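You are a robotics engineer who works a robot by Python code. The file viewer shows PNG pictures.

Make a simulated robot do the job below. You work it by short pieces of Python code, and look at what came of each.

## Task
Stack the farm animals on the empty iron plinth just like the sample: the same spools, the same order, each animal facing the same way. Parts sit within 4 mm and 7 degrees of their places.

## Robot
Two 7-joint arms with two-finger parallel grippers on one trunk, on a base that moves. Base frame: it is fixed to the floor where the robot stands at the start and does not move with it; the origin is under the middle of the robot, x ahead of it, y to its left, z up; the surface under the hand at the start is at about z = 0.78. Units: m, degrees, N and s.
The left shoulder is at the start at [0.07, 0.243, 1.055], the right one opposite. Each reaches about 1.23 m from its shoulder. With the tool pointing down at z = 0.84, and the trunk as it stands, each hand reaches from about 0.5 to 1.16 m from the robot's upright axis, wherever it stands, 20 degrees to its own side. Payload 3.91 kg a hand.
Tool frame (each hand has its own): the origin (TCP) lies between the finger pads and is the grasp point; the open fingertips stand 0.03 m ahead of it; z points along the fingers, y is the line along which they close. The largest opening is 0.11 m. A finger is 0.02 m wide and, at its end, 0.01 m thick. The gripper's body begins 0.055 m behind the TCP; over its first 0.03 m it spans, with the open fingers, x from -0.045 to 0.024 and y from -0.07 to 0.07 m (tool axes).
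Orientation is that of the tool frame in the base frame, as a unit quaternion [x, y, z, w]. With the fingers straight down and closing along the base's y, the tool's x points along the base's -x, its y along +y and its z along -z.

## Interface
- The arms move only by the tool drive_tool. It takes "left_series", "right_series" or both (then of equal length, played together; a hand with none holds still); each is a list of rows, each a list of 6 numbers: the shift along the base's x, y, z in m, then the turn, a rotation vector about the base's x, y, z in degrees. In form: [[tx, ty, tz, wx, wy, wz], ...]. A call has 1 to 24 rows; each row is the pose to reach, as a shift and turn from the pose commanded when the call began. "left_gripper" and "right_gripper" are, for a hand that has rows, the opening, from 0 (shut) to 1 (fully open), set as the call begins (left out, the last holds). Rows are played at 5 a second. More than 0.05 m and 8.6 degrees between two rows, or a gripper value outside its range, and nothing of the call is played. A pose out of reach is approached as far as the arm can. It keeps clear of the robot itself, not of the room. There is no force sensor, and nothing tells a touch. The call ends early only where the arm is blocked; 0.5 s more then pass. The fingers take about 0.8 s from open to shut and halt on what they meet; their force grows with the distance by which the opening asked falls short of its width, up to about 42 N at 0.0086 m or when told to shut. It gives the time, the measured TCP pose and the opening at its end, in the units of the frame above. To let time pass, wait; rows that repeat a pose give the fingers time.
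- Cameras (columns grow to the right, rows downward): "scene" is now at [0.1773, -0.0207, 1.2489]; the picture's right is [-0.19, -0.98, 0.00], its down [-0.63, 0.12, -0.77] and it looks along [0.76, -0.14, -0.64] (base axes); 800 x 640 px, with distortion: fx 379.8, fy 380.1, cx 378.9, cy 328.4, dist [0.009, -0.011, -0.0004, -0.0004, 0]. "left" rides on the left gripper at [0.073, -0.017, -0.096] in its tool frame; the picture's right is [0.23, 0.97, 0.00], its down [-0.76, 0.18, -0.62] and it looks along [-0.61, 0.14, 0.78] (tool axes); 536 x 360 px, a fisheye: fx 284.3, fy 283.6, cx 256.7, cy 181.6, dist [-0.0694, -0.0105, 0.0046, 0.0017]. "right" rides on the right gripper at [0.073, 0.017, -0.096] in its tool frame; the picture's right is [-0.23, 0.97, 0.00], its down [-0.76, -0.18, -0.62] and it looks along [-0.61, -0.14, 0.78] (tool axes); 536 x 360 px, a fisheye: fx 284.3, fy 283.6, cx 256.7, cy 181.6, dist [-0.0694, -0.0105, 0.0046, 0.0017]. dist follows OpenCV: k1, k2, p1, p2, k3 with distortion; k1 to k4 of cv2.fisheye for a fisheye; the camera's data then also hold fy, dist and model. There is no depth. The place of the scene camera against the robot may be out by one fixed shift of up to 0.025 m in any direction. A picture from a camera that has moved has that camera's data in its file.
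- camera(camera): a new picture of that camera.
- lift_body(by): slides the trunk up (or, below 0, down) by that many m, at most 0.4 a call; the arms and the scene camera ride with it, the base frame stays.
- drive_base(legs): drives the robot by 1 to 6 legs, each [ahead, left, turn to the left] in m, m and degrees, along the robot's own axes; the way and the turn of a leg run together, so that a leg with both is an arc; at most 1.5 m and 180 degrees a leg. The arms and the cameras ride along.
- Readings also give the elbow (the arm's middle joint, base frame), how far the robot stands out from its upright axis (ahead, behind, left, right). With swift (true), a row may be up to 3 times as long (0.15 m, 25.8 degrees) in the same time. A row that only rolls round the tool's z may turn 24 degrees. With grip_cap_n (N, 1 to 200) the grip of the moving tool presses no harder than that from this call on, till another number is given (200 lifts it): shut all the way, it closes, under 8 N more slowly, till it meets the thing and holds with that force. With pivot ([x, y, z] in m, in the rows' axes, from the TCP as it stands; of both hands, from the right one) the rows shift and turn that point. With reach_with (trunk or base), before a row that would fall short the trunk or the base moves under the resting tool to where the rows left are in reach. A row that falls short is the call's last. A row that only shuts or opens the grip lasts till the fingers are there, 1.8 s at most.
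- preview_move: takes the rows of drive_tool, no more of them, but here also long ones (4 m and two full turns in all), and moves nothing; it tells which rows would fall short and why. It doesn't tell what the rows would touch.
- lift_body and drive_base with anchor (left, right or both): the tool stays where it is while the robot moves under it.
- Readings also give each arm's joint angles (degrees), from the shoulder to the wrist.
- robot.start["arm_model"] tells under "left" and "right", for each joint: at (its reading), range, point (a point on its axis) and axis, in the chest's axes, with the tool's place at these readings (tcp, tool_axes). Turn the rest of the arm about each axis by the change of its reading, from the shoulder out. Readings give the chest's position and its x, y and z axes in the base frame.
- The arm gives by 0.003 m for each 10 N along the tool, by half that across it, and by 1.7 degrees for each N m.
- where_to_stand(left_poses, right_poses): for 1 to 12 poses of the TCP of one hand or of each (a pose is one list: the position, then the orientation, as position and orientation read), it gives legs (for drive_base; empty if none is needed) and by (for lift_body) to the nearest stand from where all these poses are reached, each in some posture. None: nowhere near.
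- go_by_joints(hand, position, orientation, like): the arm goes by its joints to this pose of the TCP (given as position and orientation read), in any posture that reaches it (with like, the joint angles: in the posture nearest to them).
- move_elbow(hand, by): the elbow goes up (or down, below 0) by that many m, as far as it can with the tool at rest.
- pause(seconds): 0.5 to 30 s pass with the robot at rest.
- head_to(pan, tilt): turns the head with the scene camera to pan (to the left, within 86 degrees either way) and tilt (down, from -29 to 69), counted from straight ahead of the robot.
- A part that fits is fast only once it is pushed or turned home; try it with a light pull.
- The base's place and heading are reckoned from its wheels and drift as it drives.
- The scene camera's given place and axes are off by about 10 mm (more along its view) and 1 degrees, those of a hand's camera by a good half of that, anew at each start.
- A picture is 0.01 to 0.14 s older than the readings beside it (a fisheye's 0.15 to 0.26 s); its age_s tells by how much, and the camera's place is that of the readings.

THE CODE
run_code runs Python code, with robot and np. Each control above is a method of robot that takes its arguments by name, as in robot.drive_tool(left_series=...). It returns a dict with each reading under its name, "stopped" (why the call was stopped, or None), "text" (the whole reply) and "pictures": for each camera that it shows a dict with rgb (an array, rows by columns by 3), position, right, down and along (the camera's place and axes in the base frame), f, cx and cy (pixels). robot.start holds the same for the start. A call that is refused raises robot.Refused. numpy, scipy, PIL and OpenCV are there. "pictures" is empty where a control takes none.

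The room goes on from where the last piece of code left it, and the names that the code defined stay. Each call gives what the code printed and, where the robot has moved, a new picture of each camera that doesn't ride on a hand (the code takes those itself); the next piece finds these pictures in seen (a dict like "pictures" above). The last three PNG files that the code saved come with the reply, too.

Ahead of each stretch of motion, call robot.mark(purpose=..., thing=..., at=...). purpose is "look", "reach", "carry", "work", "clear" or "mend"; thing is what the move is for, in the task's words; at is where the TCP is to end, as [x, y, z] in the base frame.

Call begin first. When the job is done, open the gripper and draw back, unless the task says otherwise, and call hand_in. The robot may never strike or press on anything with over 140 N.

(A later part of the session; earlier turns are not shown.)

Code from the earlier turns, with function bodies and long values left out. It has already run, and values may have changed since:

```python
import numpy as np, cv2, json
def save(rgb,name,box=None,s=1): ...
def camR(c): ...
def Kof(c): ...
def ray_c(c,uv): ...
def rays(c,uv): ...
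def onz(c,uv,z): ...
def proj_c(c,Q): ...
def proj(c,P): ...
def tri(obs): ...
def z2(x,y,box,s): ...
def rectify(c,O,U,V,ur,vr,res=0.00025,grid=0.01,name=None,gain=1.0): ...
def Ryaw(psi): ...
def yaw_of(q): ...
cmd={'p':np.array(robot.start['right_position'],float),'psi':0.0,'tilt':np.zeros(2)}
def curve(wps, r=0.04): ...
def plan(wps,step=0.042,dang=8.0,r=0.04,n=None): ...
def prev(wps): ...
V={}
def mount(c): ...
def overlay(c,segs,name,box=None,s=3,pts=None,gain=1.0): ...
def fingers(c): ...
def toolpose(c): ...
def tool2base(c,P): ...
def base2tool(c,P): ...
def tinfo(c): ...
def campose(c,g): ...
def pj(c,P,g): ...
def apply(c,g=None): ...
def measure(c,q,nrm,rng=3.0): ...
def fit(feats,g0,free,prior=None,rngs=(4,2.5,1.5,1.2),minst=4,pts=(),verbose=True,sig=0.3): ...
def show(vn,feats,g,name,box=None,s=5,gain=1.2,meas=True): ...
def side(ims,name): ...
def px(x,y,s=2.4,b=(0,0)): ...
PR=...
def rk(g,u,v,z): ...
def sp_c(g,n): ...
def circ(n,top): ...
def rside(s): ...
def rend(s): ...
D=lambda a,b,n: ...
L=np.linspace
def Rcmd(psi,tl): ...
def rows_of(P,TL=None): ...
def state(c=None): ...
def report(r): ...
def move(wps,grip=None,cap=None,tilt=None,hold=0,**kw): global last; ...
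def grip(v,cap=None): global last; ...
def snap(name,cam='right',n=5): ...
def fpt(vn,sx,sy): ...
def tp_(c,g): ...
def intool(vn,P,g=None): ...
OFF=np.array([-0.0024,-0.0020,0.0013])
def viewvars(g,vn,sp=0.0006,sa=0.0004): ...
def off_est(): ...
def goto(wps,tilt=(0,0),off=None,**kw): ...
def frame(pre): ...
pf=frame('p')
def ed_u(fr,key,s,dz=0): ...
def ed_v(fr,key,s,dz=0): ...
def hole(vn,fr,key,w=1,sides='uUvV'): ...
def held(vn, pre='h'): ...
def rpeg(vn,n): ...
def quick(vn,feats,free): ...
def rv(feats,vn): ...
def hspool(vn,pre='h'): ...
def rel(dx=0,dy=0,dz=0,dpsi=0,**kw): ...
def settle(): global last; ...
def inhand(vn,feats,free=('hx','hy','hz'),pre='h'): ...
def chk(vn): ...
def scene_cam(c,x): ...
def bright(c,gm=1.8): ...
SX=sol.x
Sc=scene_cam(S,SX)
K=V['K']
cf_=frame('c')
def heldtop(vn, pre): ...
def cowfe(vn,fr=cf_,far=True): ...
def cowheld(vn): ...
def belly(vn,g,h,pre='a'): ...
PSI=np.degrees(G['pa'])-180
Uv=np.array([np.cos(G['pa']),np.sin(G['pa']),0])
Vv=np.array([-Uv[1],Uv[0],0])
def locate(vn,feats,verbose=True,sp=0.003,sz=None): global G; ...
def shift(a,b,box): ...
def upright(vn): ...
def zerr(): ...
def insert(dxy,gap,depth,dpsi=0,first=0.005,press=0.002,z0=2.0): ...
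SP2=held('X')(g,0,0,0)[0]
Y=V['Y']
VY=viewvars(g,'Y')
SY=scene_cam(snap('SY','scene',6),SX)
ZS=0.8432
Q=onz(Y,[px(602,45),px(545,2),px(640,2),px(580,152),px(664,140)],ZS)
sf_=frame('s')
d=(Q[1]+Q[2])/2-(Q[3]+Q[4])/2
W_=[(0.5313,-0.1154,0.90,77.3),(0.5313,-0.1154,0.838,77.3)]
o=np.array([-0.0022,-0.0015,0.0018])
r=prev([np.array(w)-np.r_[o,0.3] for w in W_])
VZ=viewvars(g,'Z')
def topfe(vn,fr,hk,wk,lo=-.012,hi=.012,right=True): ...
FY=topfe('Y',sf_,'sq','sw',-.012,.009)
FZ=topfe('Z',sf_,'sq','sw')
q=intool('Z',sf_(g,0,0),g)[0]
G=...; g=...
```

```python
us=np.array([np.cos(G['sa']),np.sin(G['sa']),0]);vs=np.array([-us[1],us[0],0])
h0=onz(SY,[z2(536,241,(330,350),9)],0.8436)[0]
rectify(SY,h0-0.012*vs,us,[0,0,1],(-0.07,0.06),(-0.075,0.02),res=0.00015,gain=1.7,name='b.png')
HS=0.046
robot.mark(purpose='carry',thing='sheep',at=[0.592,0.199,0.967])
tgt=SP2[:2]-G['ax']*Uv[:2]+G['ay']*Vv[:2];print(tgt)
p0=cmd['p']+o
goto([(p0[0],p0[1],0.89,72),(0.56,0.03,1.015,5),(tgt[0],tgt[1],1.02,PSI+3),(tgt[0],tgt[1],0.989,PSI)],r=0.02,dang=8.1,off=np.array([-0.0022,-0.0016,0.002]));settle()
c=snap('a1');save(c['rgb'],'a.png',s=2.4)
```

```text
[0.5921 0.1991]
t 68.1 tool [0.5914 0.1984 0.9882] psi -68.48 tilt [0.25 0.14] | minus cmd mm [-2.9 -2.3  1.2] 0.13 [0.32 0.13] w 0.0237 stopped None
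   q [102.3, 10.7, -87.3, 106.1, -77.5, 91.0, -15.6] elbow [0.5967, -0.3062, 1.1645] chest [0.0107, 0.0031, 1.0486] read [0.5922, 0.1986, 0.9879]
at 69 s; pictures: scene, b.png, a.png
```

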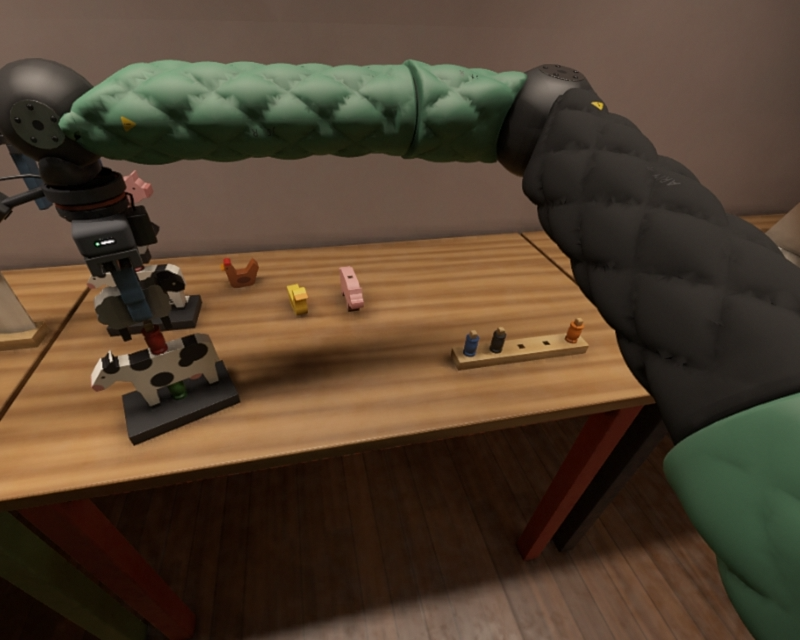

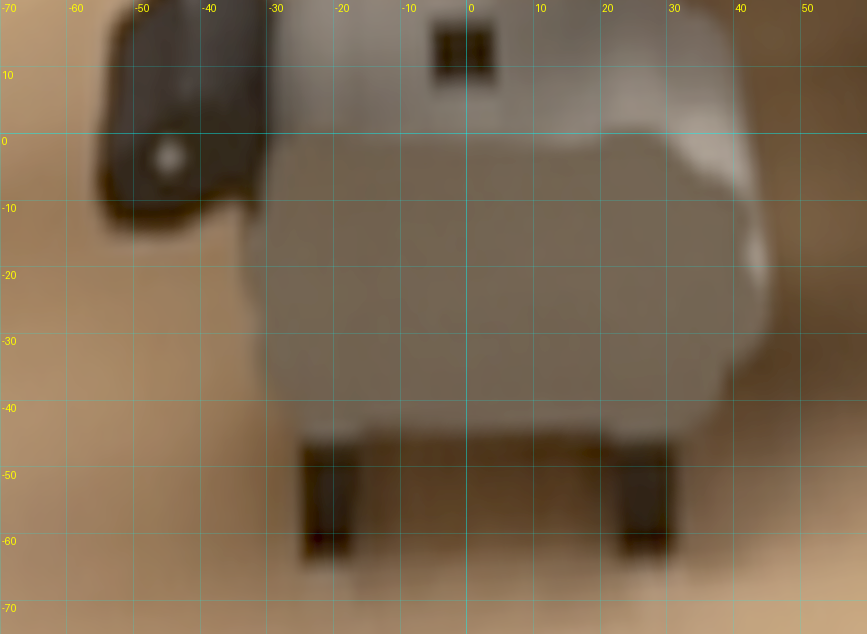

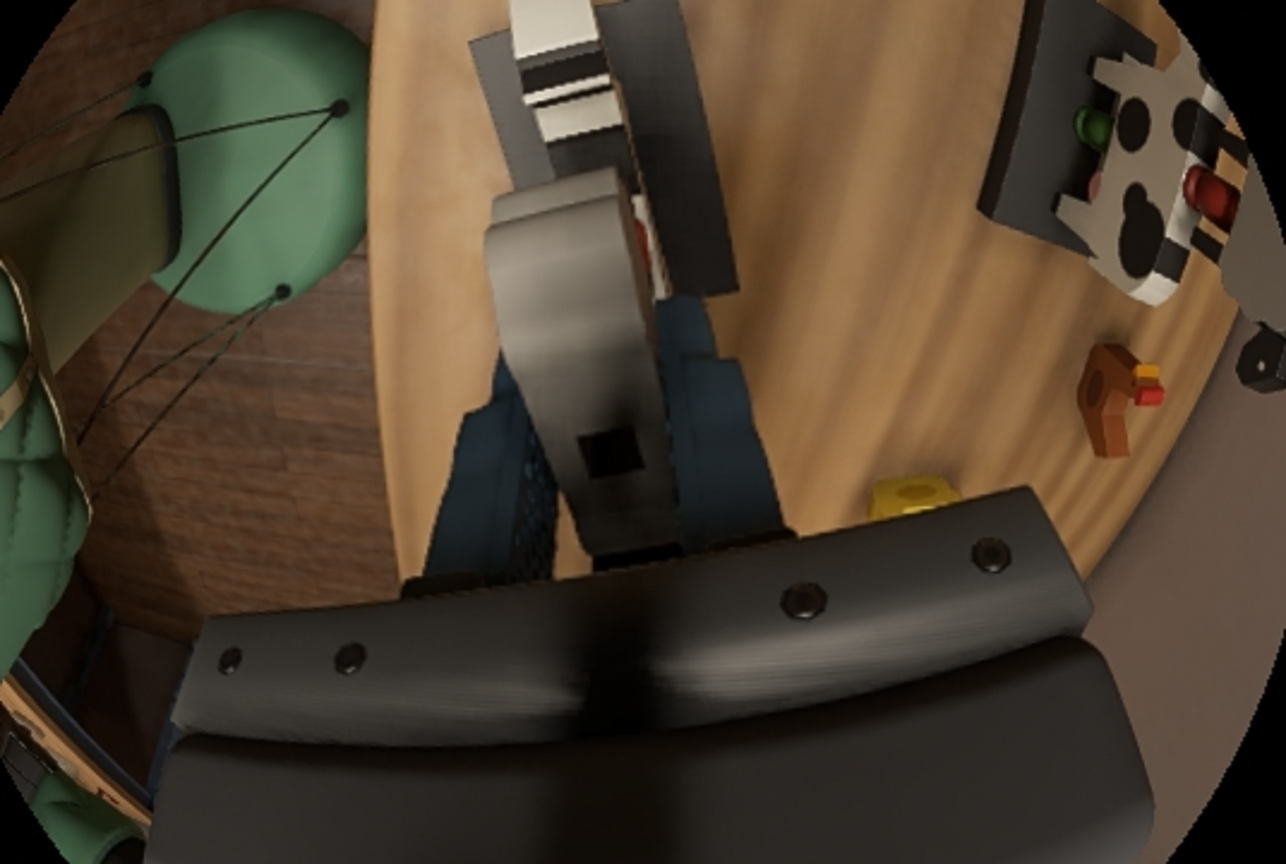

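```python
HS=0.044
FPa=[('a1',ed_u(pf,'pw',-1),L(-.07,.07,30),.7),('a1',ed_u(pf,'pw',1),L(.01,.07,16),.7),('a1',ed_v(pf,'pl',1),L(-.02,-.008,6),.4),('a1',ed_v(pf,'pl',1),L(.031,.043,5),.4),('a1',ed_v(pf,'pl',-1),L(-.043,-.032,5),.7)]
locate('a1',FPa,sz=0.0015)
cowchk=[('a1',ed_u(cf_,'cw',1),L(.026,.034,4),1),('a1',ed_u(cf_,'cw',-1),L(-.02,.012,8),1),('a1',ed_v(cf_,'cp1',1),L(-.0118,-.009,3),1)]
show('a1',FPa+cowchk,G,'a.png',(185,0,320,135),8,gain=1.5)
bright(V['a1']);g=inhand('a1',topfe('a1',heldtop('a1','a'),'sq','sw',right=False),('ax','ay'))
print(shift(V['Z2'],V['a1'],(236,172,274,206)))
TOP2=SP2+[0,0,G['sh']];B_=belly('a1',g,HS);dd=TOP2-B_;print('diff',dd*1000,dd@Uv*1000,dd@Vv*1000)
So=scene_cam(snap('Sa1','scene',8),SX);ht=belly('a1',g,0)
i1=rectify(So,ht+0.012*Vv,-Uv,[0,0,1],(-0.06,0.07),(-0.11,0.02),res=0.0002,gain=2.2)
i2=rectify(So,ht,-Uv,[0,0,1],(-0.06,0.07),(-0.11,0.02),res=0.0002,gain=2.2)
side([i1,i2],'b.png')
```

```text
a1 rms 0.18 tool [0.5925 0.1975 0.9877] tool-cmd [-1.8567 -3.2     0.6549] (np.float64(-68.50012686051345), array([0.2614, 0.3279]))
a1 in hand {'ax': -1.79, 'ay': -0.36} rms 0.33
(array([0.8787, 1.393 ], dtype=float32), 0.601)
diff [ -0.0341   1.5588 -23.0809] 1.4634195067651588 -0.5381139678533651
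at 69 s; pictures: a.png, b.png
```

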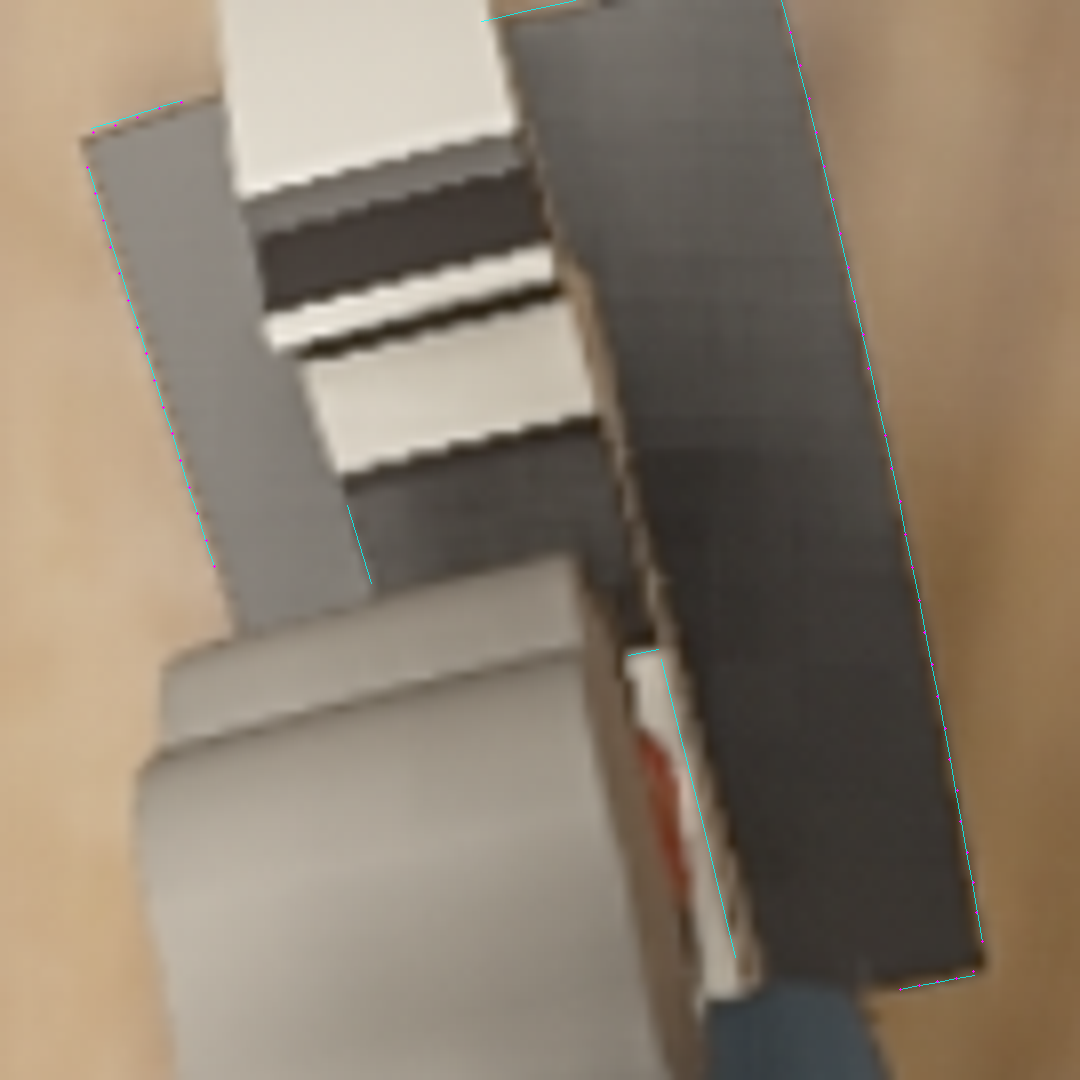

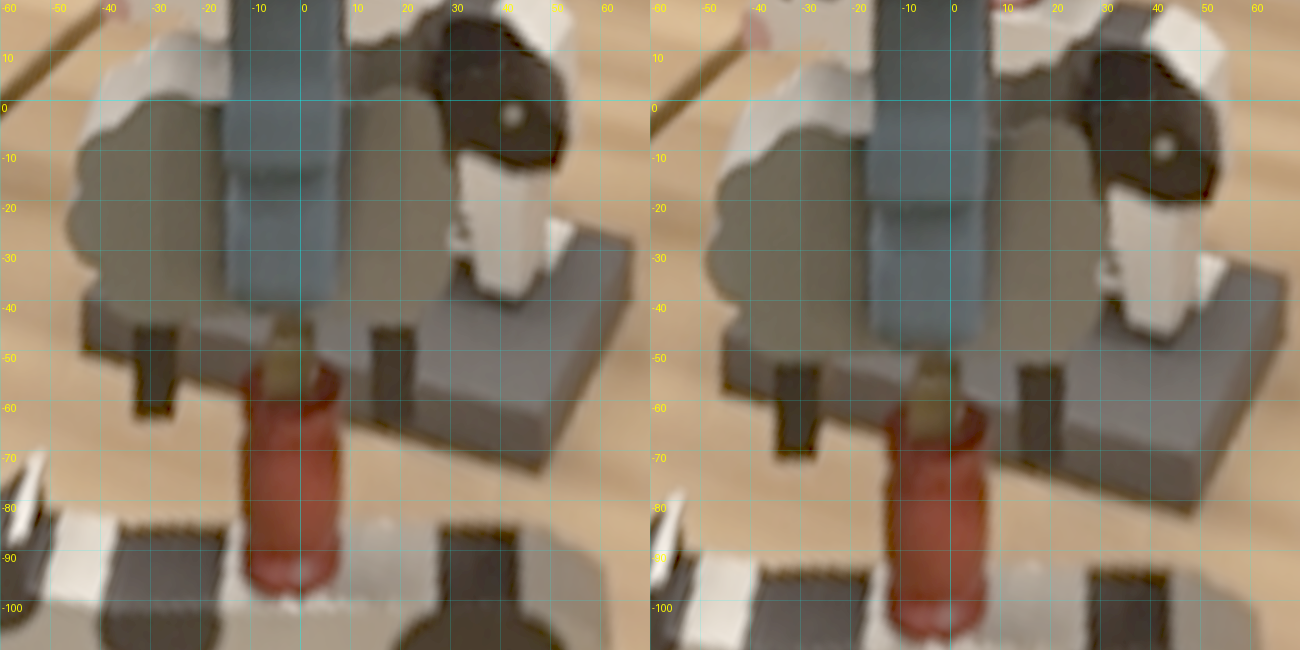

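```python
G=g
d=0.0012*Uv-0.0005*Vv
ok=insert(d[:2],0.0111,0.012,z0=1.8,press=0.0025);settle()
c=snap('a2');locate('a2',FPa,sz=0.002);bright(c);g=inhand('a2',topfe('a2',heldtop('a2','a'),'sq','sw',right=False),('ax','ay'))
B_=belly('a2',g,HS);dd=TOP2-B_;print('diff',dd*1000,dd@Uv*1000,dd@Vv*1000)
So=scene_cam(snap('Sa2','scene',8),SX);ht=belly('a2',g,0)
rectify(So,ht+0.012*Vv,-Uv,[0,0,1],(-0.1,0.09),(-0.2,0.02),res=0.00025,gain=2,name='a.png')
```

```text
t 69.9 tool [0.592  0.2004 0.9709] psi -68.49 tilt [0.16 0.17] | minus cmd mm [-2.4 -1.6 -0. ] 0.13 [0.23 0.17] w 0.0237 stopped None
   q [101.4, 10.5, -88.1, 106.3, -78.5, 90.3, -15.4] elbow [0.5962, -0.306, 1.1563] chest [0.0108, 0.003, 1.0486] read [0.592, 0.2008, 0.9728]
z error after the first part 0.9
t 70.8 tool [0.5915 0.1994 0.9649] psi -68.47 tilt [0.23 0.12] | minus cmd mm [-2.9 -2.5  3.5] 0.14 [0.3  0.11] w 0.0237 stopped None
   q [101.0, 10.5, -88.5, 106.4, -79.2, 89.9, -15.4] elbow [0.5972, -0.3074, 1.1542] chest [0.0105, 0.0029, 1.0487] read [0.5925, 0.1993, 0.9648]
z error at the end 3.4
a2 rms 0.20 tool [0.5927 0.1992 0.965 ] tool-cmd [-1.61   -2.7667  3.6139] (np.float64(-68.47790723933052), array([0.2103, 0.1561]))
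a2 in hand {'ax': -1.84, 'ay': -0.38} rms 0.32
diff [-0.4258 -0.0872 -0.4415] 0.07449774130042149 0.42821540511230205
at 71 s; pictures: scene, a.png
```

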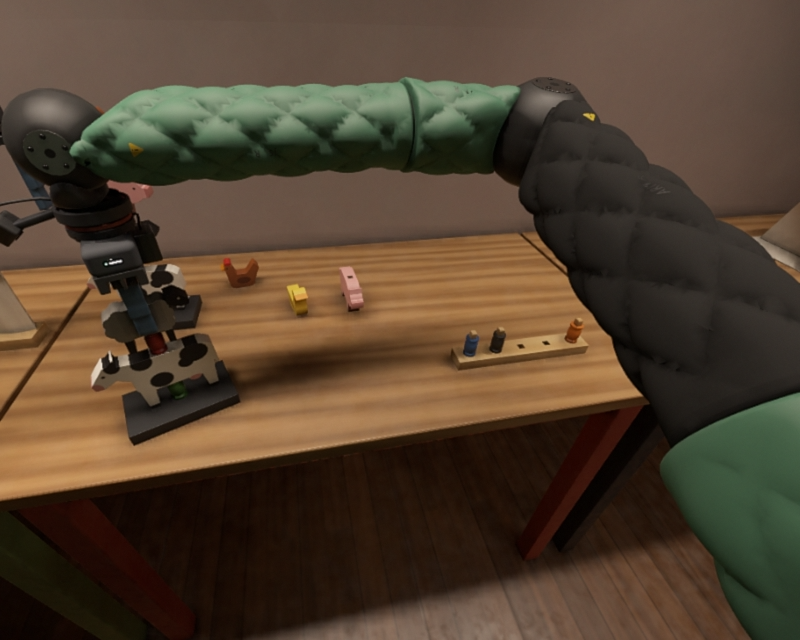

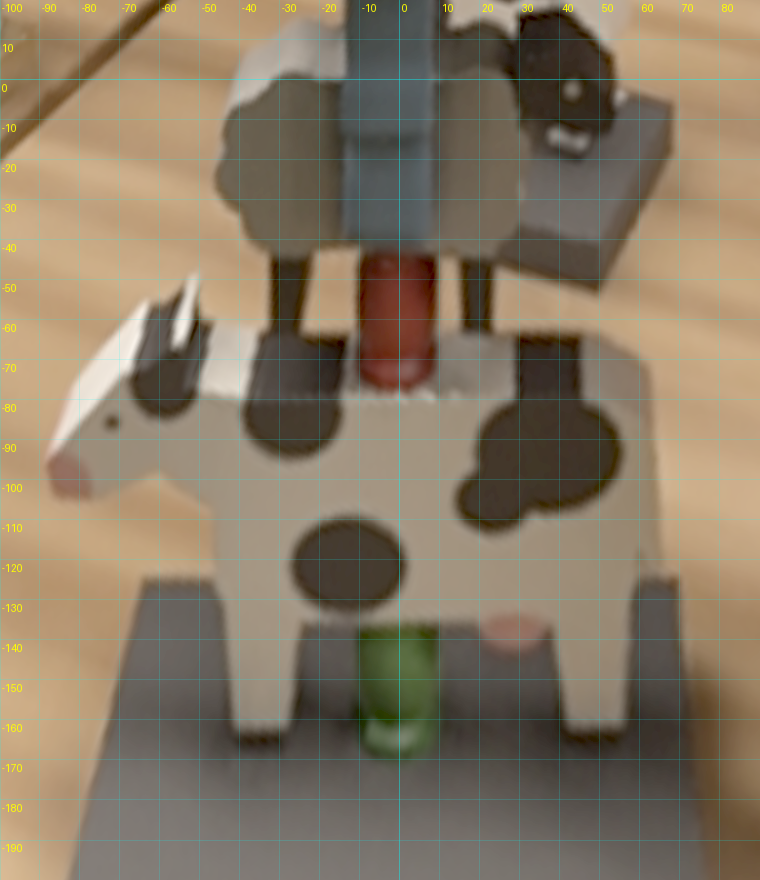

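```python
G=g
robot.mark(purpose='clear',thing='sheep',at=[0.5927,0.1992,0.965])
h=belly('a2',G,0)
last=robot.drive_tool(right_series=[[0,0,0.002,0,0,0]],right_gripper=0.45);cmd['p']=cmd['p']+[0,0,0.002];report(last);settle()
c=snap('a3')
FPb=[('a3',ed_u(pf,'pw',-1),L(-.04,.07,26),.7),('a3',ed_u(pf,'pw',1),L(.02,.07,14),.7),('a3',ed_v(pf,'pl',1),L(-.02,-.01,5),.4),('a3',ed_v(pf,'pl',1),L(.033,.043,5),.4)]
locate('a3',FPb,sz=0.001)
g=dict(G);g.update(sx=h[0],sy=h[1],sz=h[2],sa=G['pa']);print(h)
bright(c,1.4);Fa3=topfe('a3',sf_,'sq','sw')
g=fit(Fa3,g,['sx','sy','sa'],PR);print(np.degrees(g['sa'])-180);G=g
show('a3',Fa3+FPb,g,'a.png',(170,0,350,240),4.5,gain=1.6)
x,y=sp_c(G,'orange')
if abs(G['sx']-h[0])<0.002 and abs(G['sy']-h[1])<0.002:
    robot.mark(purpose='reach',thing='orange spool',at=[x,y,0.833])
    p0=cmd['p']+OFF
    goto([(p0[0],p0[1],1.045,-68.6),(0.597,0.04,1.04,-74),(x,y+0.02,0.92,-89.67),(x,y,0.885,-89.67),(x,y,0.833,-89.67)],r=0.025,step=0.045,off=np.array([-0.0018,-0.0014,0.002]));settle()
    c=snap('b1')
    Fb=[('b1',circ('orange',1),D(-40,220,26),1),('b1',circ('orange',0),D(20,150,12),1),('b1',rside(1),L(-.12,-.03,30),.5),('b1',rside(-1),L(-.115,-0.03,30),.5),('b1',rend(-1),L(.008,.018,5),.7)]
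    locate('b1',Fb);print(intool('b1',[(x,y,G['kz'])])*1000)
    show('b1',Fb,G,'b.png',(130,0,390,260),4)
```

```text
t 72.1 tool [0.5911 0.2008 0.9667] psi -68.52 tilt [0.06 0.11] | minus cmd mm [-3.2 -1.1  3.3] 0.09 [0.13 0.11] w 0.0497 stopped None
   q [101.0, 10.5, -88.5, 106.4, -79.1, 90.0, -15.3] elbow [0.5957, -0.3025, 1.1529] chest [0.0107, 0.003, 1.0486] read [0.5923, 0.1998, 0.9663]
a3 rms 0.16 tool [0.5915 0.2004 0.965 ] tool-cmd [-2.8759 -1.5288  1.5518] (np.float64(-68.52082200227984), array([0.0567, 0.1214]))
[0.5931 0.1973 0.97  ]
n 56 rms 0.313 med 0.157
sx 592.66±0.03; sy 198.07±0.05; sa 1946.23±3.91
-68.489064445612
t 77.8 tool [ 0.6043 -0.4756  0.8348] psi -89.76 tilt [-0.05 -0.2 ] | minus cmd mm [-3.8 -0.4  3.8] 0.00 [ 0.08 -0.09] w 0.0497 stopped None
   q [90.3, 80.9, -92.8, 121.3, -91.8, 87.3, -49.7] elbow [0.1907, -0.7696, 1.051] chest [0.0085, -0.0007, 1.0518] read [0.6047, -0.4769, 0.8352]
b1 rms 0.29 tool [ 0.6048 -0.4757  0.8348] tool-cmd [-3.2808 -0.3752  3.7749] (np.float64(-89.70189214701246), array([ 0.0171, -0.3176]))
[[-1.0411  1.266  37.5684]]
at 78 s; pictures: scene, a.png, b.png
```

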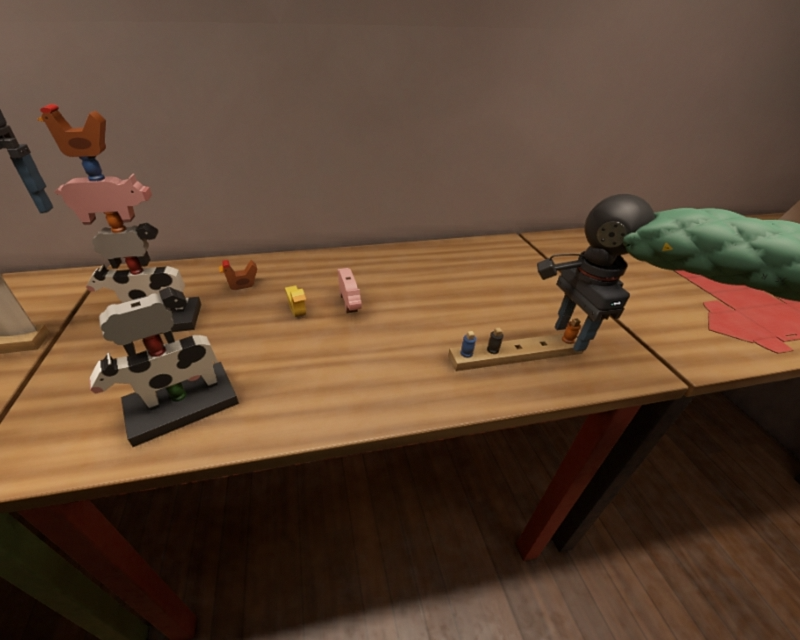

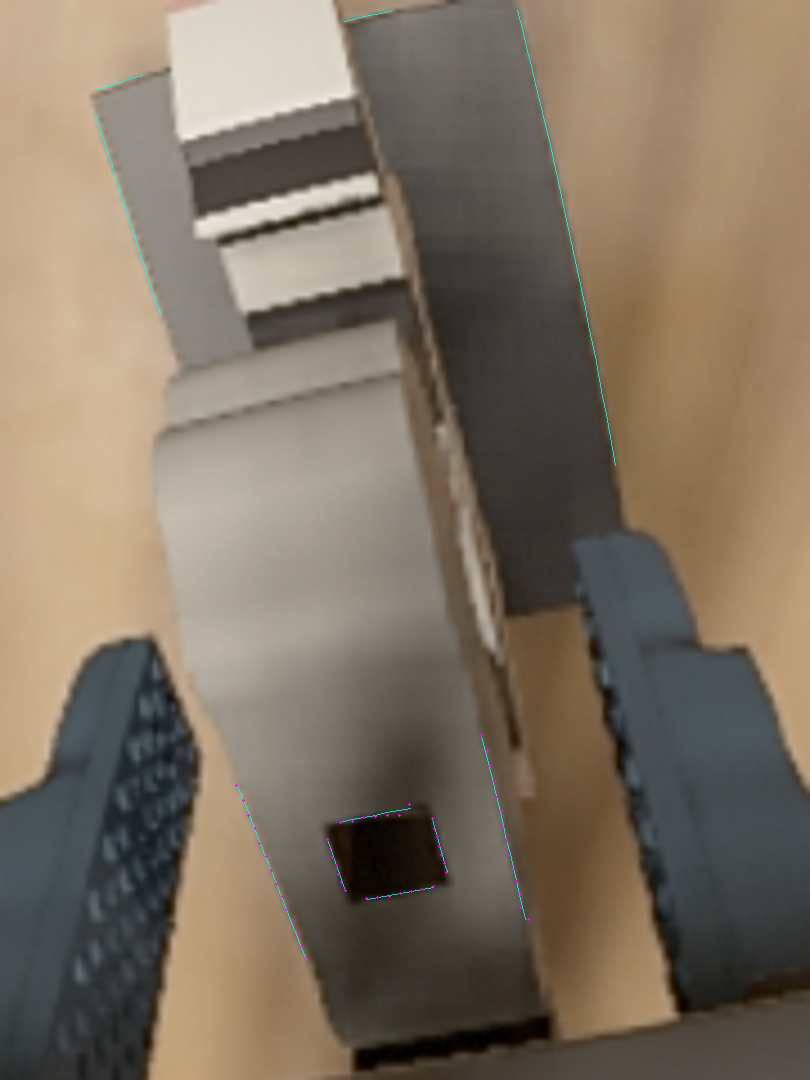

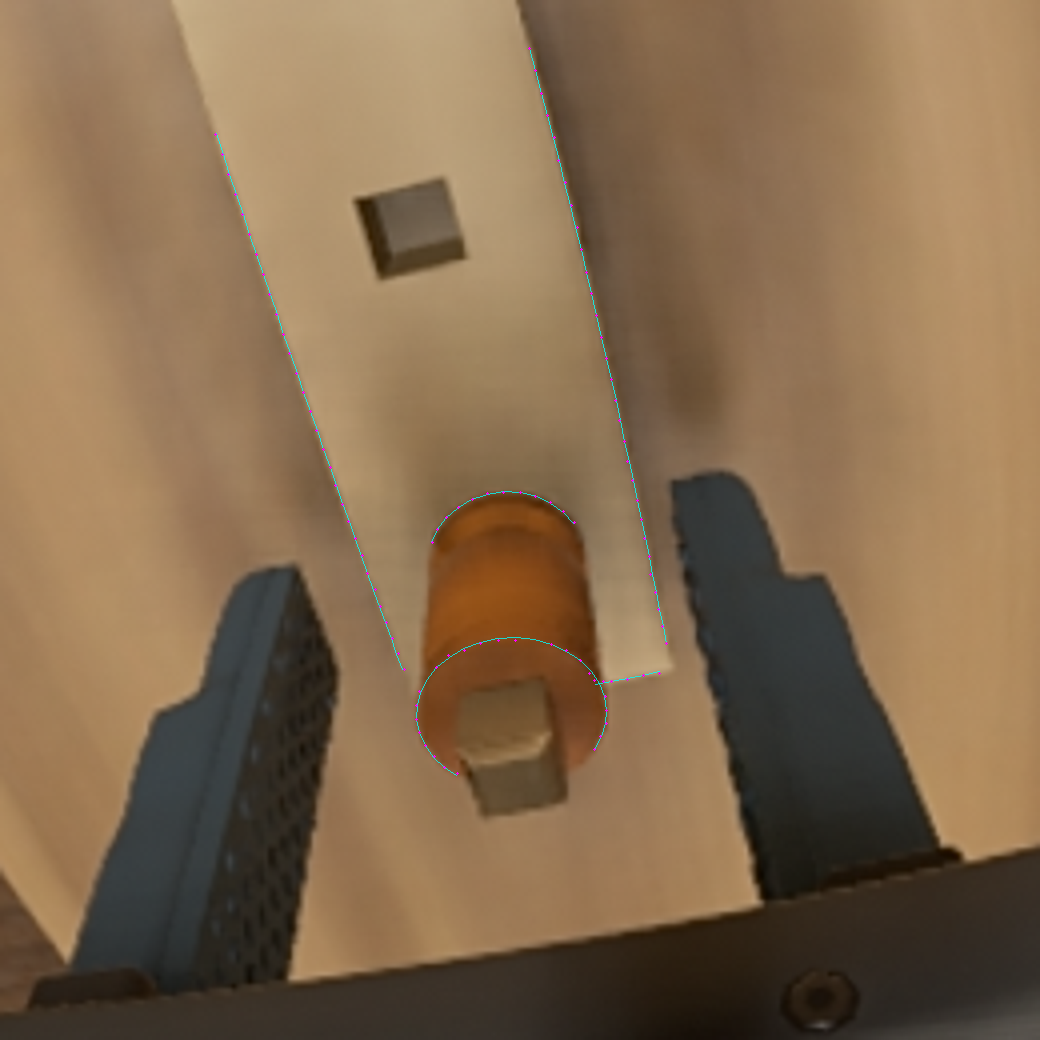

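```python
q=intool('b1',[(x,y,G['kz'])])[0]
rel(0.0015,-0.0005,0,n=1,grip=0.28);grip(0)
G.update(hx=q[0]+0.0005,hy=-0.0003,hz=q[2],ha=0.,hb=upright('b1'))
settle();c=snap('b2')
locate('b2',[f for f in Fb[2:4]]+hole('b2',lambda g,u,v,dz=0:rk(g,-np.asarray(v),np.asarray(u)-g['ks'],g['kz']),'ph'))
g=dict(G);g['hz']=tp_(c,G)[0][2]-G['kz'];g=fit(hspool('b2'),g,['hx','hy'],PR);print(g['hz']);G=g
robot.mark(purpose='carry',thing='orange spool',at=[0.5927,0.1985,1.007])
tgt=np.array([G['sx'],G['sy']])-G['hx']*Uv[:2]+G['hy']*Vv[:2]
p0=cmd['p']+np.array([-0.0025,-0.0015,0.002])
goto([(p0[0],p0[1],0.90,-89.7),(0.60,-0.05,1.055,-78),(tgt[0],tgt[1],1.06,PSI),(tgt[0],tgt[1],1.033,PSI)],r=0.025,step=0.045,off=np.array([-0.0025,-0.0015,0.002]));settle()
c=snap('b3');save(c['rgb'],'a.png',s=2.4)
```

```text
t 79.0 tool [ 0.6058 -0.476   0.8347] psi -89.84 tilt [ 0.07 -0.2 ] | minus cmd mm [-3.7 -0.3  3.7] -0.07 [ 0.2  -0.09] w 0.0305 stopped None
   q [90.2, 80.7, -92.8, 121.0, -91.8, 87.3, -49.8] elbow [0.1945, -0.7703, 1.0505] chest [0.0085, -0.0008, 1.0518] read [0.6082, -0.4748, 0.8342]
t 80.2 tool [ 0.6059 -0.476   0.8342] psi -89.84 tilt [ 0.11 -0.16] | minus cmd mm [-3.7 -0.2  3.2] -0.08 [ 0.23 -0.04] w 0.0207 stopped None
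   q [90.2, 80.7, -92.8, 121.0, -91.7, 87.3, -49.8] elbow [0.1945, -0.7703, 1.0505] chest [0.0085, -0.0008, 1.0518] read [0.6082, -0.4746, 0.8338]
b2 rms 0.61 tool [ 0.6066 -0.4768  0.8322] tool-cmd [-3.001  -0.975   1.2231] (np.float64(-89.83601860274634), array([ 0.1073, -0.1561]))
n 44 rms 0.528 med 0.41
hx 0.12±0.05; hy -0.20±0.05
0.03500921544307467
t 85.6 tool [0.5925 0.1984 1.034 ] psi -68.63 tilt [-0.11  0.22] | minus cmd mm [-2.9 -1.1  3. ] -0.14 [0.13 0.18] w 0.0207 stopped None
   q [104.6, 10.5, -85.1, 104.3, -74.6, 93.6, -16.4] elbow [0.5917, -0.3046, 1.1914] chest [0.0113, 0.004, 1.0511] read [0.5935, 0.1977, 1.0341]
at 86 s; pictures: scene, a.png
```

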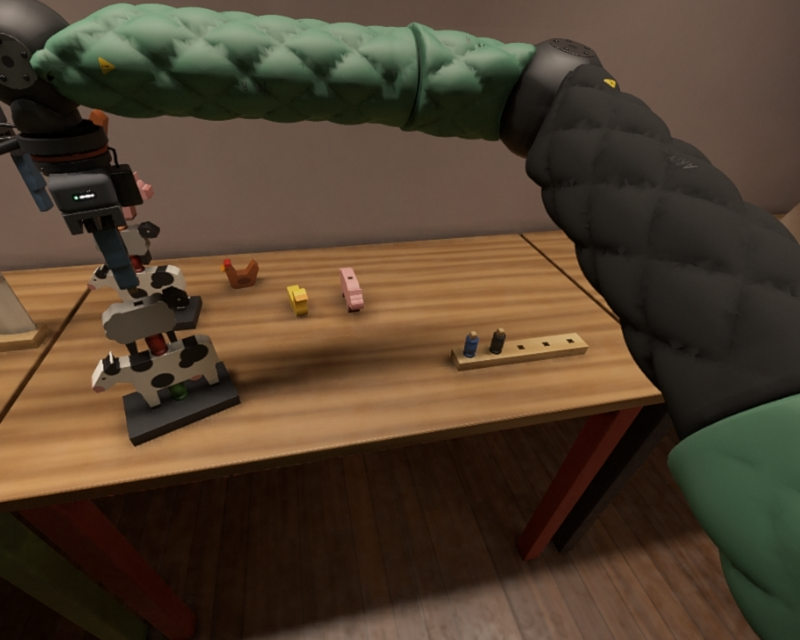

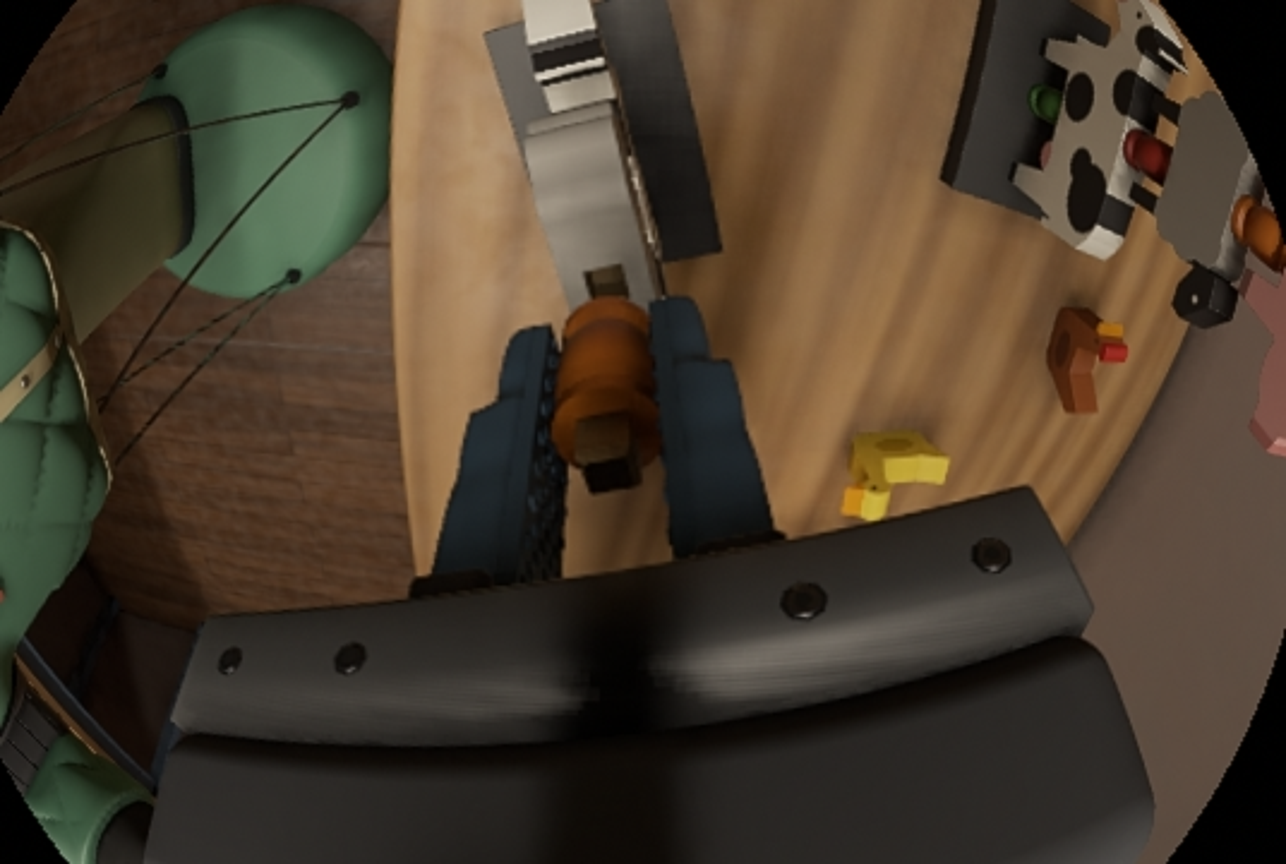

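```python
rh=lambda g,u,v,dz=0:rk(g,-np.asarray(v),np.asarray(u)-g['ks'],g['kz'])
G['rh']=0.0053
Fr=[('b2',rside(1),L(-.085,-.025,24),.7),('b2',rside(-1),L(-.09,-0.025,24),.7)]+hole('b2',rh,'rh')
g=dict(G);k1=viewvars(g,'b1',sp=0.003);k2=viewvars(g,'b2',sp=0.003)
g=fit(Fb+rv(hole('b2',rh,'rh'),'b1')+Fr,g,k1+k2+['rh'],PR)
for v in('b1','b2'):print(v,tp_(V[v],g)[0])
g['hz']=tp_(V['b2'],g)[0][2]-G['kz'];g=fit(hspool('b2'),g,['hx','hy'],PR);print(g['hz'])
i1=show('b2',Fr+hspool('b2'),g,None,(170,0,340,230),4)
G=g
FPc=[('b3',ed_u(pf,'pw',-1),L(-.07,.07,30),.7),('b3',ed_u(pf,'pw',1),L(.0,.07,16),.7),('b3',ed_v(pf,'pl',1),L(.03,.043,5),.4),('b3',ed_v(pf,'pl',-1),L(-.043,-.015,8),.7)]
locate('b3',FPc,sz=0.001)
Fs=hole('b3',sf_,'sq',sides='uUV')+[('b3',ed_u(sf_,'sw',1),L(-.003,.012,10),1)]
Fs[0]=Fs[0][:2]+(L(-.002,.004,6),1);Fs[1]=Fs[1][:2]+(L(-.002,.004,6),1)
g=fit(Fs,G,['sx','sy'],PR);G=g
g=inhand('b3',hspool('b3'),('hx','hy'));G=g
side([i1,show('b3',FPc+Fs+hspool('b3'),g,None,(170,0,340,230),4)],'a.png')
tip=held('b3')(G,0,0,0.011)[0];Hh=sf_(G,0,0)[0];print(Hh,'diff',(Hh-tip)*1000,(Hh-tip)@Uv*1000,(Hh-tip)@Vv*1000)
```

```text
n 203 rms 0.284 med 0.113
b1_x 1.10±0.03; b1_y -0.94±0.06; b1_z -0.37±0.13; b1_a -0.03±0.39; b1_b -0.04±0.39; b1_c -0.14±0.37; b2_x 0.81±0.05; b2_y -0.61±0.07; b2_z -1.06±0.25; b2_a -0.00±0.40; b2_b -0.00±0.40; b2_c -0.02±0.39; rh 5.82±0.02
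b1 [ 0.6048 -0.4757  0.8347]
b2 [ 0.6067 -0.4765  0.8332]
n 45 rms 0.52 med 0.282
hx -0.18±0.05; hy -0.36±0.04
0.035944740432901634
b3 rms 0.21 tool [0.5941 0.1977 1.0332] tool-cmd [-1.2834 -1.8123  2.1836] (np.float64(-68.61535317230523), array([-0.1583,  0.2246]))
n 29 rms 0.13 med 0.1
sx 593.03±0.05; sy 197.72±0.08
b3 in hand {'hx': -0.17, 'hy': -0.29} rms 0.30
[0.593  0.1977 0.97  ] diff [ -0.6767   0.397  -16.1913] 0.6169153588053006 0.4847027104597894
at 86 s; pictures: a.png
```

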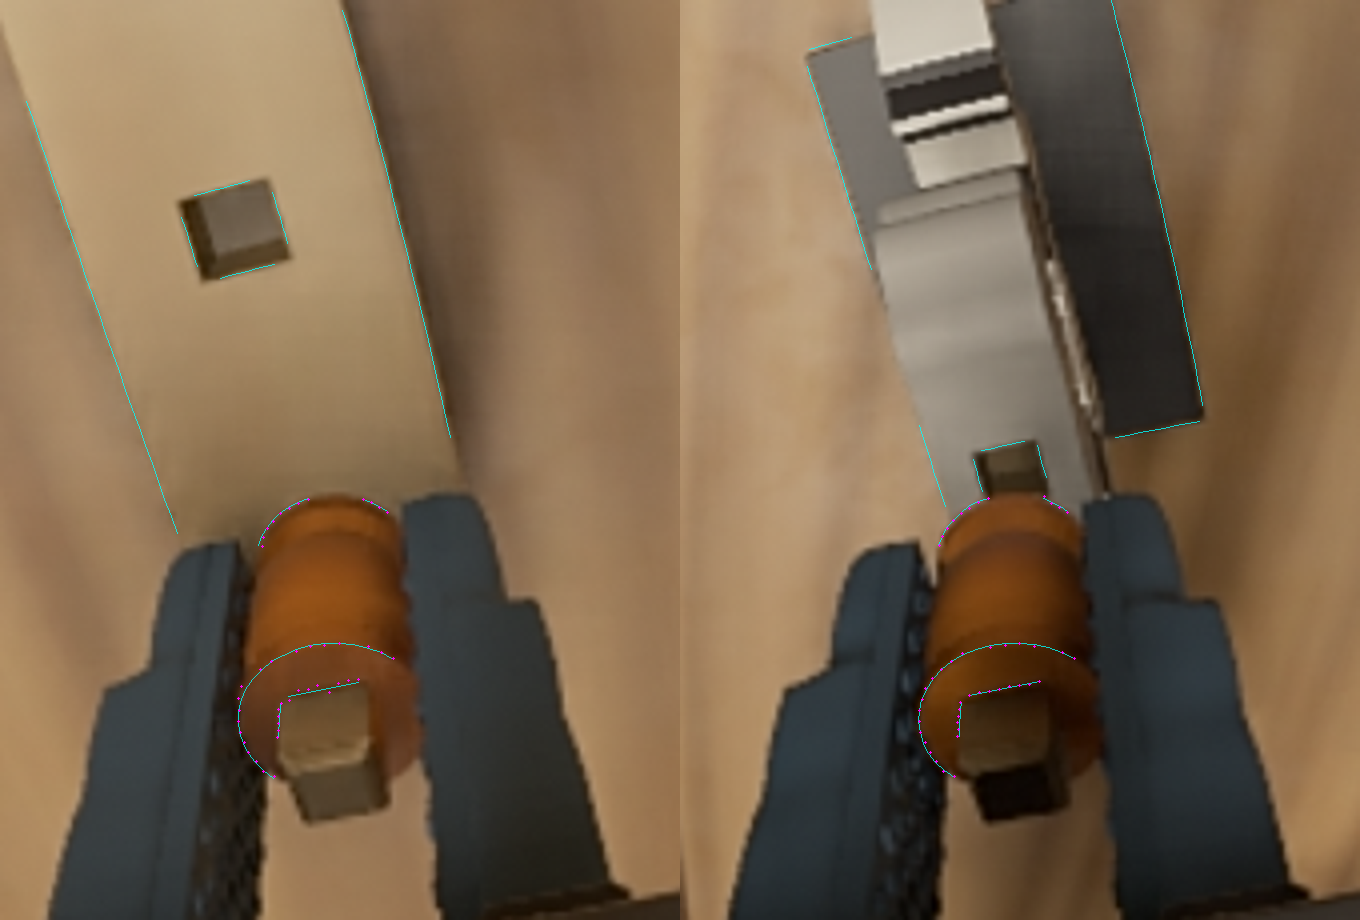

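```python
d=0.00075*Uv+0.00045*Vv
ok=insert(d[:2],0.0159,0.011,z0=2.6,press=0.002);settle()
c=snap('b4');locate('b4',FPc,sz=0.0015);g=inhand('b4',hspool('b4'),('hz',))
foot=held('b4')(G,0,0,0)[0];print('diff',(Hh-foot)*1000)
show('b4',rv(FPc,'b4')+hspool('b4'),G,'a.png',(170,0,340,230),4.5)
```

```text
t 87.7 tool [0.5917 0.1992 1.0137] psi -68.72 tilt [-0.12  0.18] | minus cmd mm [-2.9 -0.9  3.6] -0.24 [0.11 0.14] w 0.0207 stopped None
   q [103.3, 10.5, -86.1, 105.3, -76.1, 92.5, -15.8] elbow [0.5948, -0.3049, 1.1784] chest [0.0113, 0.0041, 1.0511] read [0.5925, 0.1991, 1.0124]
z error after the first part 3.0
t 88.4 tool [0.5931 0.1983 1.0058] psi -68.56 tilt [-0.11  0.15] | minus cmd mm [-1.6 -1.8  3.7] -0.07 [0.13 0.11] w 0.0207 stopped None
   q [103.0, 10.6, -86.4, 105.5, -76.5, 92.2, -15.8] elbow [0.5921, -0.3061, 1.1746] chest [0.0113, 0.0042, 1.0511] read [0.5927, 0.1983, 1.0049]
z error at the end 3.3
b4 rms 0.28 tool [0.5928 0.1973 1.0049] tool-cmd [-1.9181 -2.7727  2.7859] (np.float64(-68.56538749914738), array([-0.1069,  0.1427]))
b4 in hand {'hz': 35.92} rms 0.26
diff [0.5576 0.7589 1.1074]
at 89 s; pictures: scene, a.png
```

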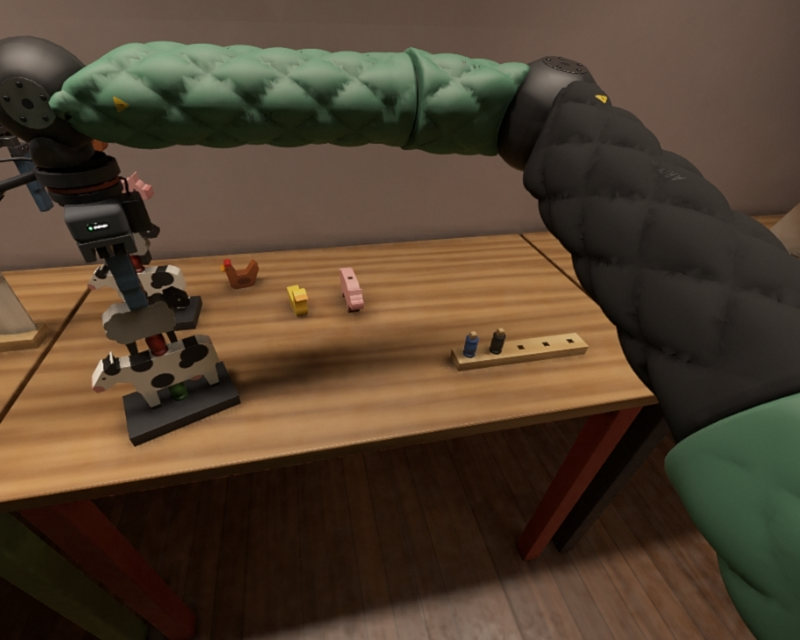

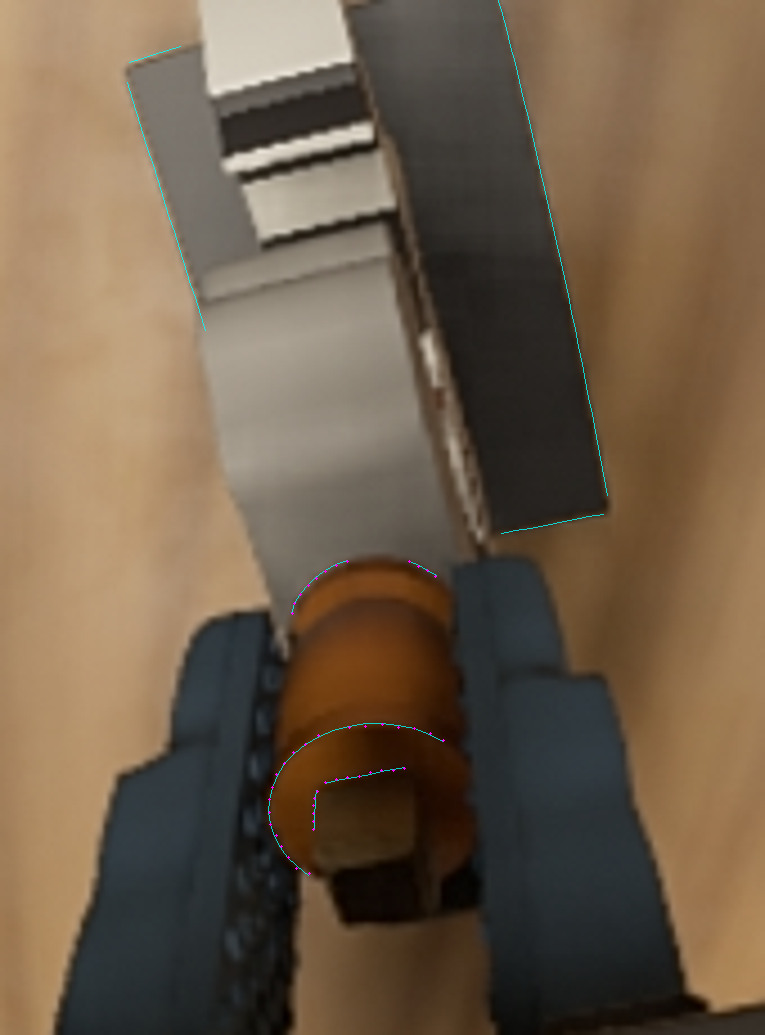

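```python
robot.mark(purpose='clear',thing='orange spool',at=[0.5928,0.1975,1.005])
grip(0.45);settle()
c=snap('b5');FPd=[('b5',ed_u(pf,'pw',-1),L(-.05,.07,26),.7),('b5',ed_u(pf,'pw',1),L(.015,.07,14),.7),('b5',ed_v(pf,'pl',1),L(.031,.043,5),.4),('b5',ed_v(pf,'pl',-1),L(-.032,-.018,6),.7)]
locate('b5',FPd,sz=0.001)
bright(c,1.4);g=dict(G);g['hz']=tp_(c,G)[0][2]-foot[2]
g=fit(hspool('b5'),g,['hx','hy'],PR,rngs=(2.5,1.5,1.2));SP3=held('b5')(g,0,0,0)[0];print('spool foot',SP3,foot)
show('b5',hspool('b5')+FPd,g,'b.png',(150,0,360,230),4.5,gain=1.5)
robot.mark(purpose='reach',thing='pig',at=[0.816,-0.0954,0.840])
p0=cmd['p']+OFF
goto([(p0[0],p0[1],1.078,-70),(0.68,0.06,1.07,-115),(0.828,-0.0945,0.925,-175.5)],r=0.025,dang=8.1);settle()
c=snap('c1');save(c['rgb'],'a.png',s=2.4)
```

```text
t 89.7 tool [0.592  0.199  1.0042] psi -68.57 tilt [-0.1  0.2] | minus cmd mm [-2.7 -1.1  2.1] -0.08 [0.13 0.16] w 0.0495 stopped None
   q [102.9, 10.5, -86.5, 105.5, -76.6, 92.2, -15.8] elbow [0.5956, -0.3053, 1.1778] chest [0.0114, 0.0042, 1.051] read [0.5928, 0.1985, 1.0046]
b5 rms 0.17 tool [0.5927 0.1977 1.0037] tool-cmd [-2.005  -2.3483  1.5777] (np.float64(-68.48950951974284), array([-0.1938,  0.1942]))
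n 47 rms 0.323 med 0.145
hx -0.41±0.04; hy -0.06±0.04
spool foot [0.5927 0.1972 0.9689] [0.5925 0.197  0.9689]
t 93.9 tool [ 0.828  -0.0911  0.9258] psi -175.32 tilt [ 0.04 -0.11] | minus cmd mm [-2.4  1.4  2.1] 0.18 [0.08 0.04] w 0.0495 stopped None
   q [102.5, 33.0, -99.8, 93.9, -80.3, 86.0, 55.1] elbow [0.5341, -0.506, 1.1464] chest [0.011, 0.0018, 1.0504] read [0.8276, -0.0921, 0.9245]
at 94 s; pictures: scene, b.png, a.png
```

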